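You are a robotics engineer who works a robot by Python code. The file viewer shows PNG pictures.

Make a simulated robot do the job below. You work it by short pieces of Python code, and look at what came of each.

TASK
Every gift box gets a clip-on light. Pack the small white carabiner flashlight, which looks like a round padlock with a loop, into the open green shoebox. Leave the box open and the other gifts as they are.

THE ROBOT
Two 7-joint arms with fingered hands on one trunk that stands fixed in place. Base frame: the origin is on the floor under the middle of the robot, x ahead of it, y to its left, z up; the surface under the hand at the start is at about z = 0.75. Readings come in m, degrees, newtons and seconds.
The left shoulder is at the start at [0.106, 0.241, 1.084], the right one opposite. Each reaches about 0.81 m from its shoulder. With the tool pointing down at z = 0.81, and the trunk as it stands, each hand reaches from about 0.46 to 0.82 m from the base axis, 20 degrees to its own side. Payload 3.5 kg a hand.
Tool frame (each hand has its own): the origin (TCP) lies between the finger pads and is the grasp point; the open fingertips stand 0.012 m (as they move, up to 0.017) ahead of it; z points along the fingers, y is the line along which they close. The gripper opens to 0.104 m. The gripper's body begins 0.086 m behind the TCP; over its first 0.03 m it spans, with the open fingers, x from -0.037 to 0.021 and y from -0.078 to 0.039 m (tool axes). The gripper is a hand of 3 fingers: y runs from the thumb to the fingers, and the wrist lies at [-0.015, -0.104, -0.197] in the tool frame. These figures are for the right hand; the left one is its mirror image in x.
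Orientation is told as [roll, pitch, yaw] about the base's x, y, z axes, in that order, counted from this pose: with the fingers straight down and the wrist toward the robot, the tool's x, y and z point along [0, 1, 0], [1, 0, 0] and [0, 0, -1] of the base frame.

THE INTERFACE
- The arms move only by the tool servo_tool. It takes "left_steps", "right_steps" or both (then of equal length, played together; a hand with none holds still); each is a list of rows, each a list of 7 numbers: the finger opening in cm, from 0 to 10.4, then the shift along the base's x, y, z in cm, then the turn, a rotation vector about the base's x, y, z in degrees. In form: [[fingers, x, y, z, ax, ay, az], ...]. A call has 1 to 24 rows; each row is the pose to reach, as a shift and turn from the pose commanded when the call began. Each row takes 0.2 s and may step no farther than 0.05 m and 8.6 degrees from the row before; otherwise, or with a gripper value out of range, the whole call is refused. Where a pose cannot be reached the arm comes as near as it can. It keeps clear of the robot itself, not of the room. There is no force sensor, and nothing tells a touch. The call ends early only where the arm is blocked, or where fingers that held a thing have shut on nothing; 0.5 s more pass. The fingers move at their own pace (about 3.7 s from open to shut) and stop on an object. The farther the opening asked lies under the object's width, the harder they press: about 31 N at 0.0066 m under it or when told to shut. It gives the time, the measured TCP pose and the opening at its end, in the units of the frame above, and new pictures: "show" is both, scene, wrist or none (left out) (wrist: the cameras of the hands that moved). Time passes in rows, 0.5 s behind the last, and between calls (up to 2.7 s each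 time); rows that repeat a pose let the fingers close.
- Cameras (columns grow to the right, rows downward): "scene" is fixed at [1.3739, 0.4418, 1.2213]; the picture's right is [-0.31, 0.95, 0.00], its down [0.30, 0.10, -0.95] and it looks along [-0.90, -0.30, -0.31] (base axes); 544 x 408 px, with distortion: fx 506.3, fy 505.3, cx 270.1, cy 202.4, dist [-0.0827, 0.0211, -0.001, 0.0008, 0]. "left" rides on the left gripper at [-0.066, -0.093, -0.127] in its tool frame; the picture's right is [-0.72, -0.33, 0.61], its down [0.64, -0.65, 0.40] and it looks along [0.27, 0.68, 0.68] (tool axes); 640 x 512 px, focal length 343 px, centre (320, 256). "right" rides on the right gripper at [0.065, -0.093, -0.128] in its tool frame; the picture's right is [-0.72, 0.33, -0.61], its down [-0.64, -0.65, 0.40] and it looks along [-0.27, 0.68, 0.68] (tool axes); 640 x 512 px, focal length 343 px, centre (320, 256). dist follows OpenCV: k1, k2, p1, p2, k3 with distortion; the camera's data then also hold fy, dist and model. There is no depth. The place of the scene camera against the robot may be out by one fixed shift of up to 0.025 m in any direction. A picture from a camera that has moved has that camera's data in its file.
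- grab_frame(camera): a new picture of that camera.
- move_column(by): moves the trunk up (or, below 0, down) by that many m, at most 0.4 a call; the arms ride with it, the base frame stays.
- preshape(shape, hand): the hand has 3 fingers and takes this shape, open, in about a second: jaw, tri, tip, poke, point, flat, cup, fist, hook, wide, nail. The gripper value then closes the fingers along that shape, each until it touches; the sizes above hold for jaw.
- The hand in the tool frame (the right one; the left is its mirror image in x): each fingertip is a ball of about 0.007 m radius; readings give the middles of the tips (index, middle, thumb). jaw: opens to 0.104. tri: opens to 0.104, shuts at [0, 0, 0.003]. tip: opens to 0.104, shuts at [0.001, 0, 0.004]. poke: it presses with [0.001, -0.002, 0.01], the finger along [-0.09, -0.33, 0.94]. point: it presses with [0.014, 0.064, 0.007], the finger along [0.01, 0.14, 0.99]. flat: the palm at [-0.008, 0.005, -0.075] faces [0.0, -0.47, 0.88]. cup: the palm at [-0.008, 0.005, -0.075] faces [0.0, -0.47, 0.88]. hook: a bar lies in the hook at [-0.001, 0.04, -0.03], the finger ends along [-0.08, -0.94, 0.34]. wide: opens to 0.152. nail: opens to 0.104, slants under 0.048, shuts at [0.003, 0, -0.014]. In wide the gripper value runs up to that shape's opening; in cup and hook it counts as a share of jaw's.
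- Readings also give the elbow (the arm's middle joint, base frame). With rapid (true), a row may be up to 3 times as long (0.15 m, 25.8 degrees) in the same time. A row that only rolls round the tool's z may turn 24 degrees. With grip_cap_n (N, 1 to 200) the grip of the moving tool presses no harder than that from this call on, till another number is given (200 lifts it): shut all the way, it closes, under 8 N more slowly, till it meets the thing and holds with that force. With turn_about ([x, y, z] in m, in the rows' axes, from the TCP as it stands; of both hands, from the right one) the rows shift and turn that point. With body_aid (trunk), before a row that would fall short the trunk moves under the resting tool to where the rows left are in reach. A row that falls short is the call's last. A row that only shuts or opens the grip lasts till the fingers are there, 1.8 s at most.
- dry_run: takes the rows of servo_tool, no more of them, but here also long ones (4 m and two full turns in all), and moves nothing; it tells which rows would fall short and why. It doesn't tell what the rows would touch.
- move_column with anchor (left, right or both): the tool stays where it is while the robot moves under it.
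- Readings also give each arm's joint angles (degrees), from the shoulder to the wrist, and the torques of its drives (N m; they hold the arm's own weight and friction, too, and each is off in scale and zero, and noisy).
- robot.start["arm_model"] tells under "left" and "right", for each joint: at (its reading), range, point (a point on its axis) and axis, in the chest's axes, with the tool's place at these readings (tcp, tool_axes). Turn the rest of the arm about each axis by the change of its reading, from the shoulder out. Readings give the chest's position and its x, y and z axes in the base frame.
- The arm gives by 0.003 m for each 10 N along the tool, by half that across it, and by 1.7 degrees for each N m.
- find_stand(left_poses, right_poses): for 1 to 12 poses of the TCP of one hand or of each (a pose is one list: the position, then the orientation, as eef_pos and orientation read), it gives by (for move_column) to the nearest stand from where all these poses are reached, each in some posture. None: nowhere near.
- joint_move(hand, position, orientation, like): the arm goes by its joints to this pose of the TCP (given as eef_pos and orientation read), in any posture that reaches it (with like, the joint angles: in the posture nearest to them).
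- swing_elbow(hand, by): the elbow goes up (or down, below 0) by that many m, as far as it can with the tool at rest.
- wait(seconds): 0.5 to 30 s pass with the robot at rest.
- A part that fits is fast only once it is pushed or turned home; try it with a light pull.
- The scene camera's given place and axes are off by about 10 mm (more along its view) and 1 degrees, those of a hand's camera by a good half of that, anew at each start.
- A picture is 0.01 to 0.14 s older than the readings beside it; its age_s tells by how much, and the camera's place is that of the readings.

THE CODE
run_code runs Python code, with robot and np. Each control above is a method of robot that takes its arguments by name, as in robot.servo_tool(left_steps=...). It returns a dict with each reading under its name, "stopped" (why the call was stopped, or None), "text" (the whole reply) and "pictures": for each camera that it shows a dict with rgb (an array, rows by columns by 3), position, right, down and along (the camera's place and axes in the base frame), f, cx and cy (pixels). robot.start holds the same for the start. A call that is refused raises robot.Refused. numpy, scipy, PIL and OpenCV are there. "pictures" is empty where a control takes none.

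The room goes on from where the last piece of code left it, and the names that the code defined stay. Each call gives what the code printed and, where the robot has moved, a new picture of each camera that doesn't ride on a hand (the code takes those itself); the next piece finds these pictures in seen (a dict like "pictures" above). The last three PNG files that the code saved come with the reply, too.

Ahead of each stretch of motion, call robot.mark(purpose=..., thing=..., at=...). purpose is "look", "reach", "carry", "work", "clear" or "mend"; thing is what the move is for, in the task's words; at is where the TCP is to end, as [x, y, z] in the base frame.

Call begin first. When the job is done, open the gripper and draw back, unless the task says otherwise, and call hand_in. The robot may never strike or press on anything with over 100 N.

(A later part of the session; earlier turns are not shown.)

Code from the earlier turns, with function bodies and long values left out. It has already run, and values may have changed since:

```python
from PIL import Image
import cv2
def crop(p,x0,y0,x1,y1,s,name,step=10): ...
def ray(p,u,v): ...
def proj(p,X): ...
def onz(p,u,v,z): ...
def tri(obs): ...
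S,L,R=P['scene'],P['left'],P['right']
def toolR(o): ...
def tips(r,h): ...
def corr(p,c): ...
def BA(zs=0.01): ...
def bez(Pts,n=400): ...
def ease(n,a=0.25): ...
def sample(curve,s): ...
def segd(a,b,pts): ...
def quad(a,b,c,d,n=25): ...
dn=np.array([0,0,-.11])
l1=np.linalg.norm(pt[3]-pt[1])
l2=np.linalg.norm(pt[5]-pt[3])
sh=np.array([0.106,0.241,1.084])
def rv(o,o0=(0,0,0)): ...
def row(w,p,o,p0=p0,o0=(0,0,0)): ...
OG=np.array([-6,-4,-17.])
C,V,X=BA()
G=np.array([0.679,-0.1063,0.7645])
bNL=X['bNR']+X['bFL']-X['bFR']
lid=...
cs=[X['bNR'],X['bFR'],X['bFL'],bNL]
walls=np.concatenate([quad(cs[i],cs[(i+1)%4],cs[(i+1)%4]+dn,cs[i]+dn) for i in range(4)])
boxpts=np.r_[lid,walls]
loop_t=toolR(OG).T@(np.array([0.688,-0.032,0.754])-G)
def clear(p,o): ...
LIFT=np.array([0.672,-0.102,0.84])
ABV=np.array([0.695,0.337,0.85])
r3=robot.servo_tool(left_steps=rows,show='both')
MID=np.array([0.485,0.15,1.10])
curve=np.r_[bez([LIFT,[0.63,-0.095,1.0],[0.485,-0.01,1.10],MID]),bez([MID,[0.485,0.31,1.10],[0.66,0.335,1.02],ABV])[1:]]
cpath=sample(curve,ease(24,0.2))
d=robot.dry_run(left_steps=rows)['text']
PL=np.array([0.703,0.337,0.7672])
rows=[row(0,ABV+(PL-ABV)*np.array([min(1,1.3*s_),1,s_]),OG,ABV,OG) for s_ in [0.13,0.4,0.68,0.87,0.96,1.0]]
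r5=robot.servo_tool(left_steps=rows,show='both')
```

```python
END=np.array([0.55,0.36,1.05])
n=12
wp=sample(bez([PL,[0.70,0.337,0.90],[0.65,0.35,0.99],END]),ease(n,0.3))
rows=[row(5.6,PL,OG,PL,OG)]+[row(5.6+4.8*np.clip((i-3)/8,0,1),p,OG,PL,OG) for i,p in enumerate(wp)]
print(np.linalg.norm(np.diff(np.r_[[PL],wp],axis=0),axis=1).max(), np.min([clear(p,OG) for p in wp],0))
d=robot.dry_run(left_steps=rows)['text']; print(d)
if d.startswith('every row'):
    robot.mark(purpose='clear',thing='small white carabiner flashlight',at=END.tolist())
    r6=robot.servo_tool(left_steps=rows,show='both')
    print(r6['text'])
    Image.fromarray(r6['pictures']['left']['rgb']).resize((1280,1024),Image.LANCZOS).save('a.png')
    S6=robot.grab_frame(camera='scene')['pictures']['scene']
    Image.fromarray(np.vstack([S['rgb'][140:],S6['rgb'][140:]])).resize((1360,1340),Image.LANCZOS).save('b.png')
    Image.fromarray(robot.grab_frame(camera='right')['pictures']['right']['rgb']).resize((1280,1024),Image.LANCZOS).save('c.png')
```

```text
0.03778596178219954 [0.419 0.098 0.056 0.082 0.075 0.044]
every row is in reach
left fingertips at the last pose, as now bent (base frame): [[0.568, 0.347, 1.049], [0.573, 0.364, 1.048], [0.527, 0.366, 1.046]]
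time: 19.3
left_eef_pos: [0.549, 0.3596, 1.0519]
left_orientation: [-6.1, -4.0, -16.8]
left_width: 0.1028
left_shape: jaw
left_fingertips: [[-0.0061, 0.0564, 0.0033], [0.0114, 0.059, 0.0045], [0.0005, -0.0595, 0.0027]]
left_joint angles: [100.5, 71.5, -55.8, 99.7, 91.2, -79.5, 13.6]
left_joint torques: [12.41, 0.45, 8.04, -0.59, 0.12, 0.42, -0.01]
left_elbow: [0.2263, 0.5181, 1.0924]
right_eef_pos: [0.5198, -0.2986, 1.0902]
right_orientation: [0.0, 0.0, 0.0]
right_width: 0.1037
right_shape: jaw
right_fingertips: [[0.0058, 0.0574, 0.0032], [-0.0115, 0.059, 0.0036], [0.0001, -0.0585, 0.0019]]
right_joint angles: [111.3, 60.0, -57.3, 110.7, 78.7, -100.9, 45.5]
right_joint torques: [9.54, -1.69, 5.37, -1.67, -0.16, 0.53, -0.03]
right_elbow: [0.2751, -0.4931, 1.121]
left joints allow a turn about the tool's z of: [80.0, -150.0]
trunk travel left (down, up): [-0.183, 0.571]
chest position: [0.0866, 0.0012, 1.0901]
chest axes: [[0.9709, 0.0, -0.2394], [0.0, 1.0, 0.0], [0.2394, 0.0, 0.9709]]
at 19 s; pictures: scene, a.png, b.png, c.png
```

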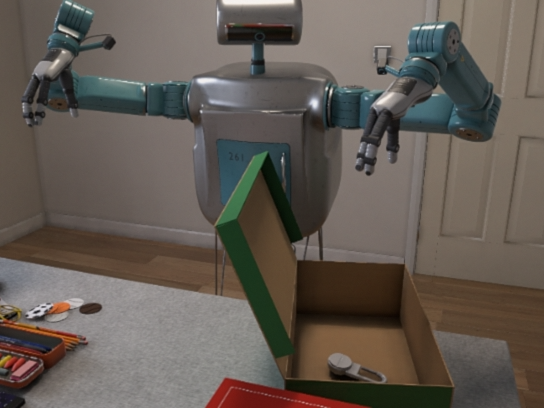

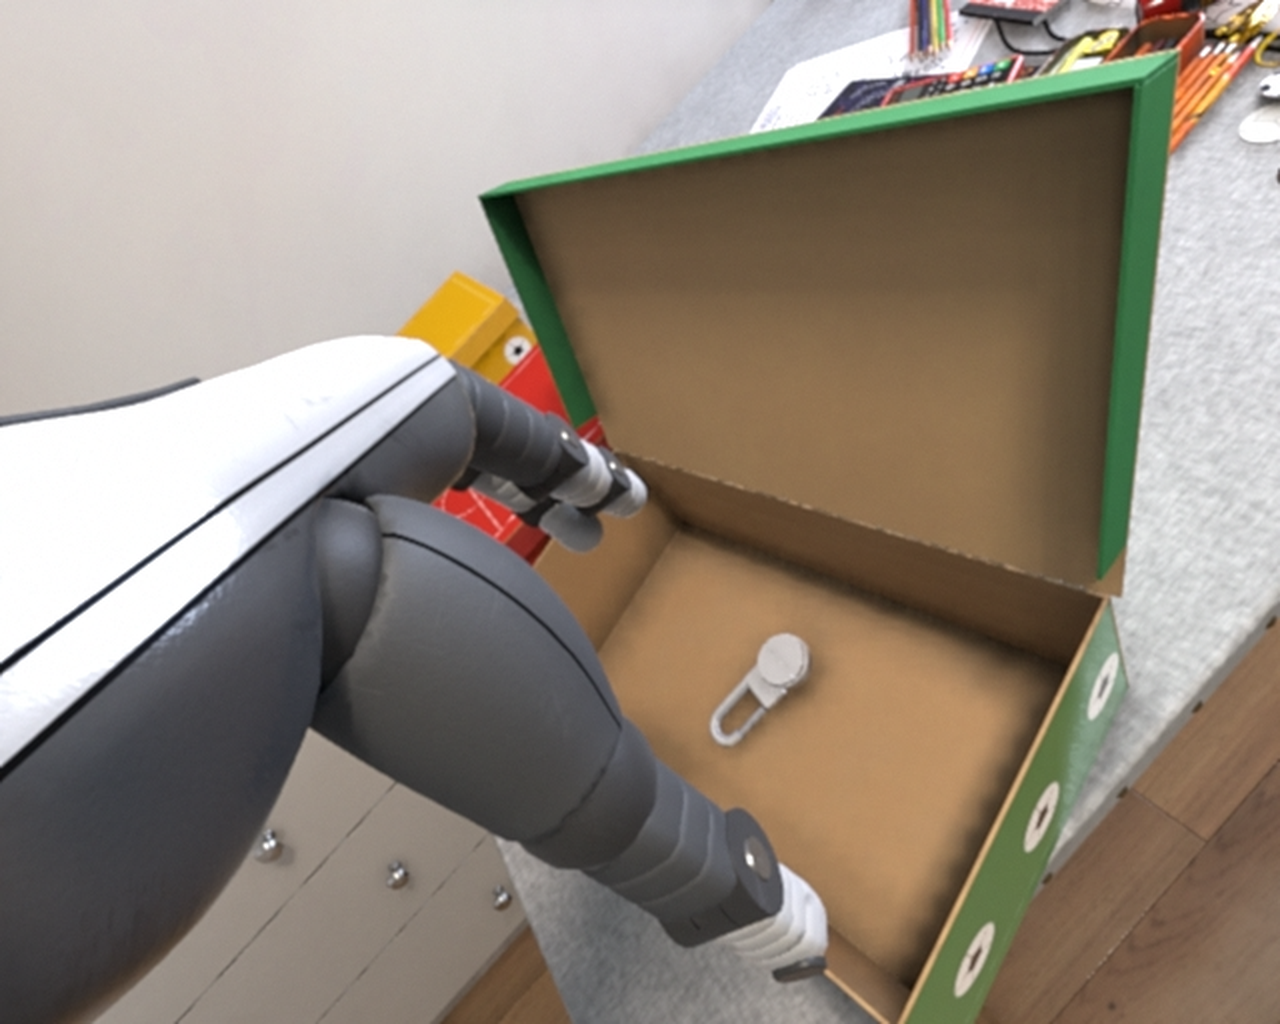

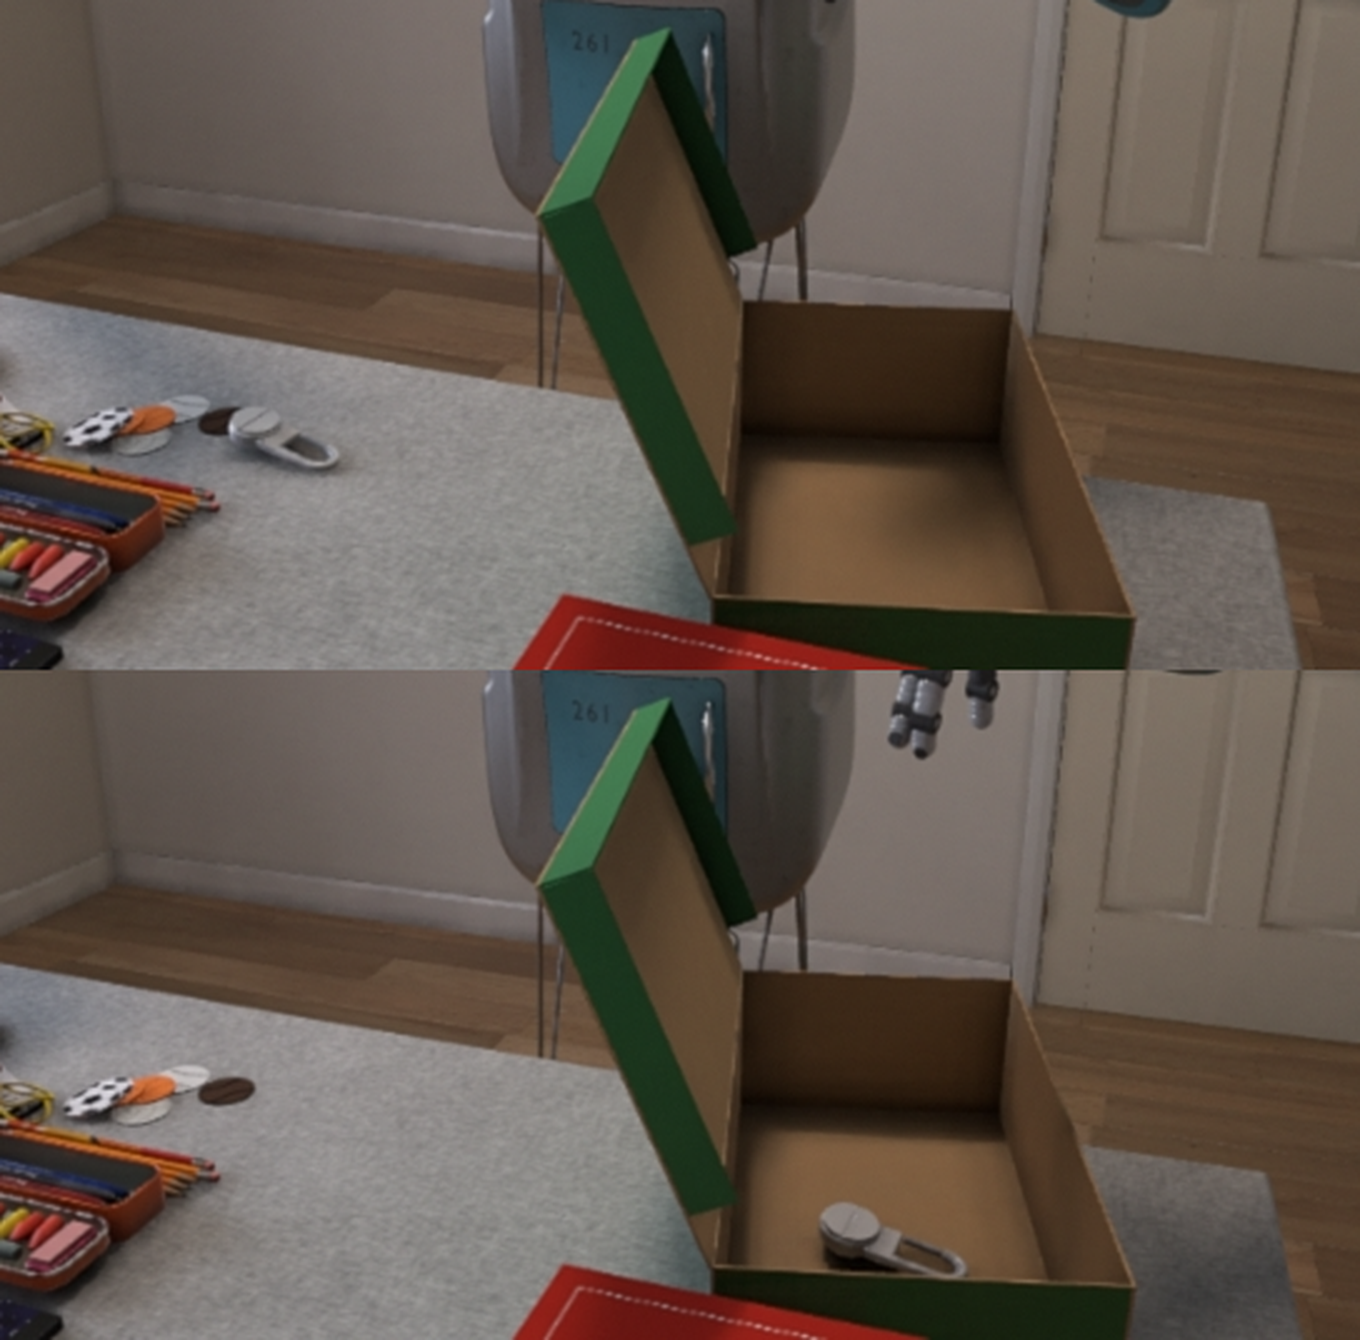

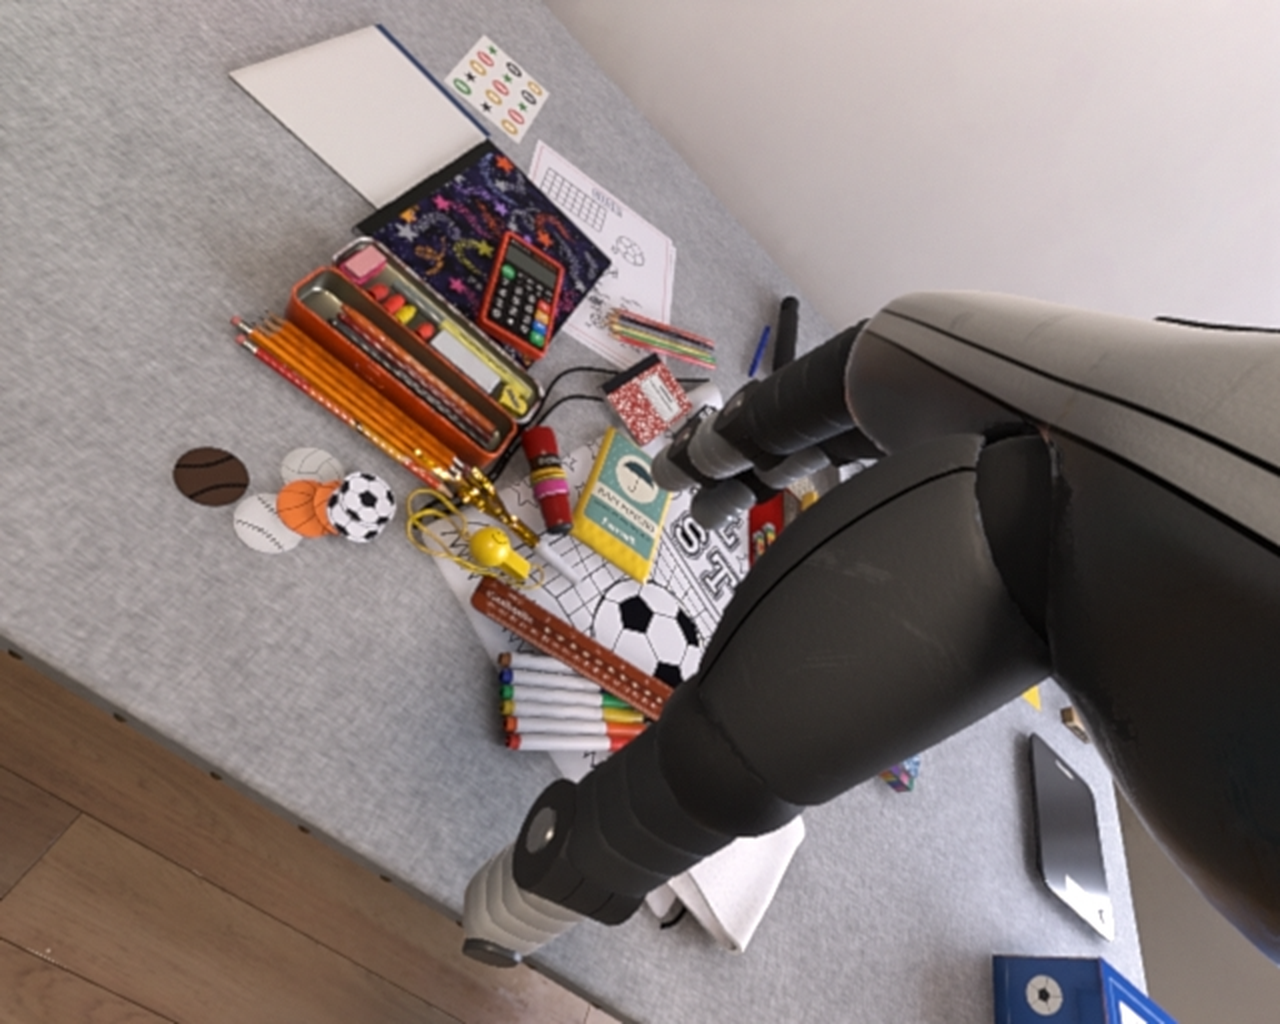

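Request:
hand_in()

```text
Handed in.
```

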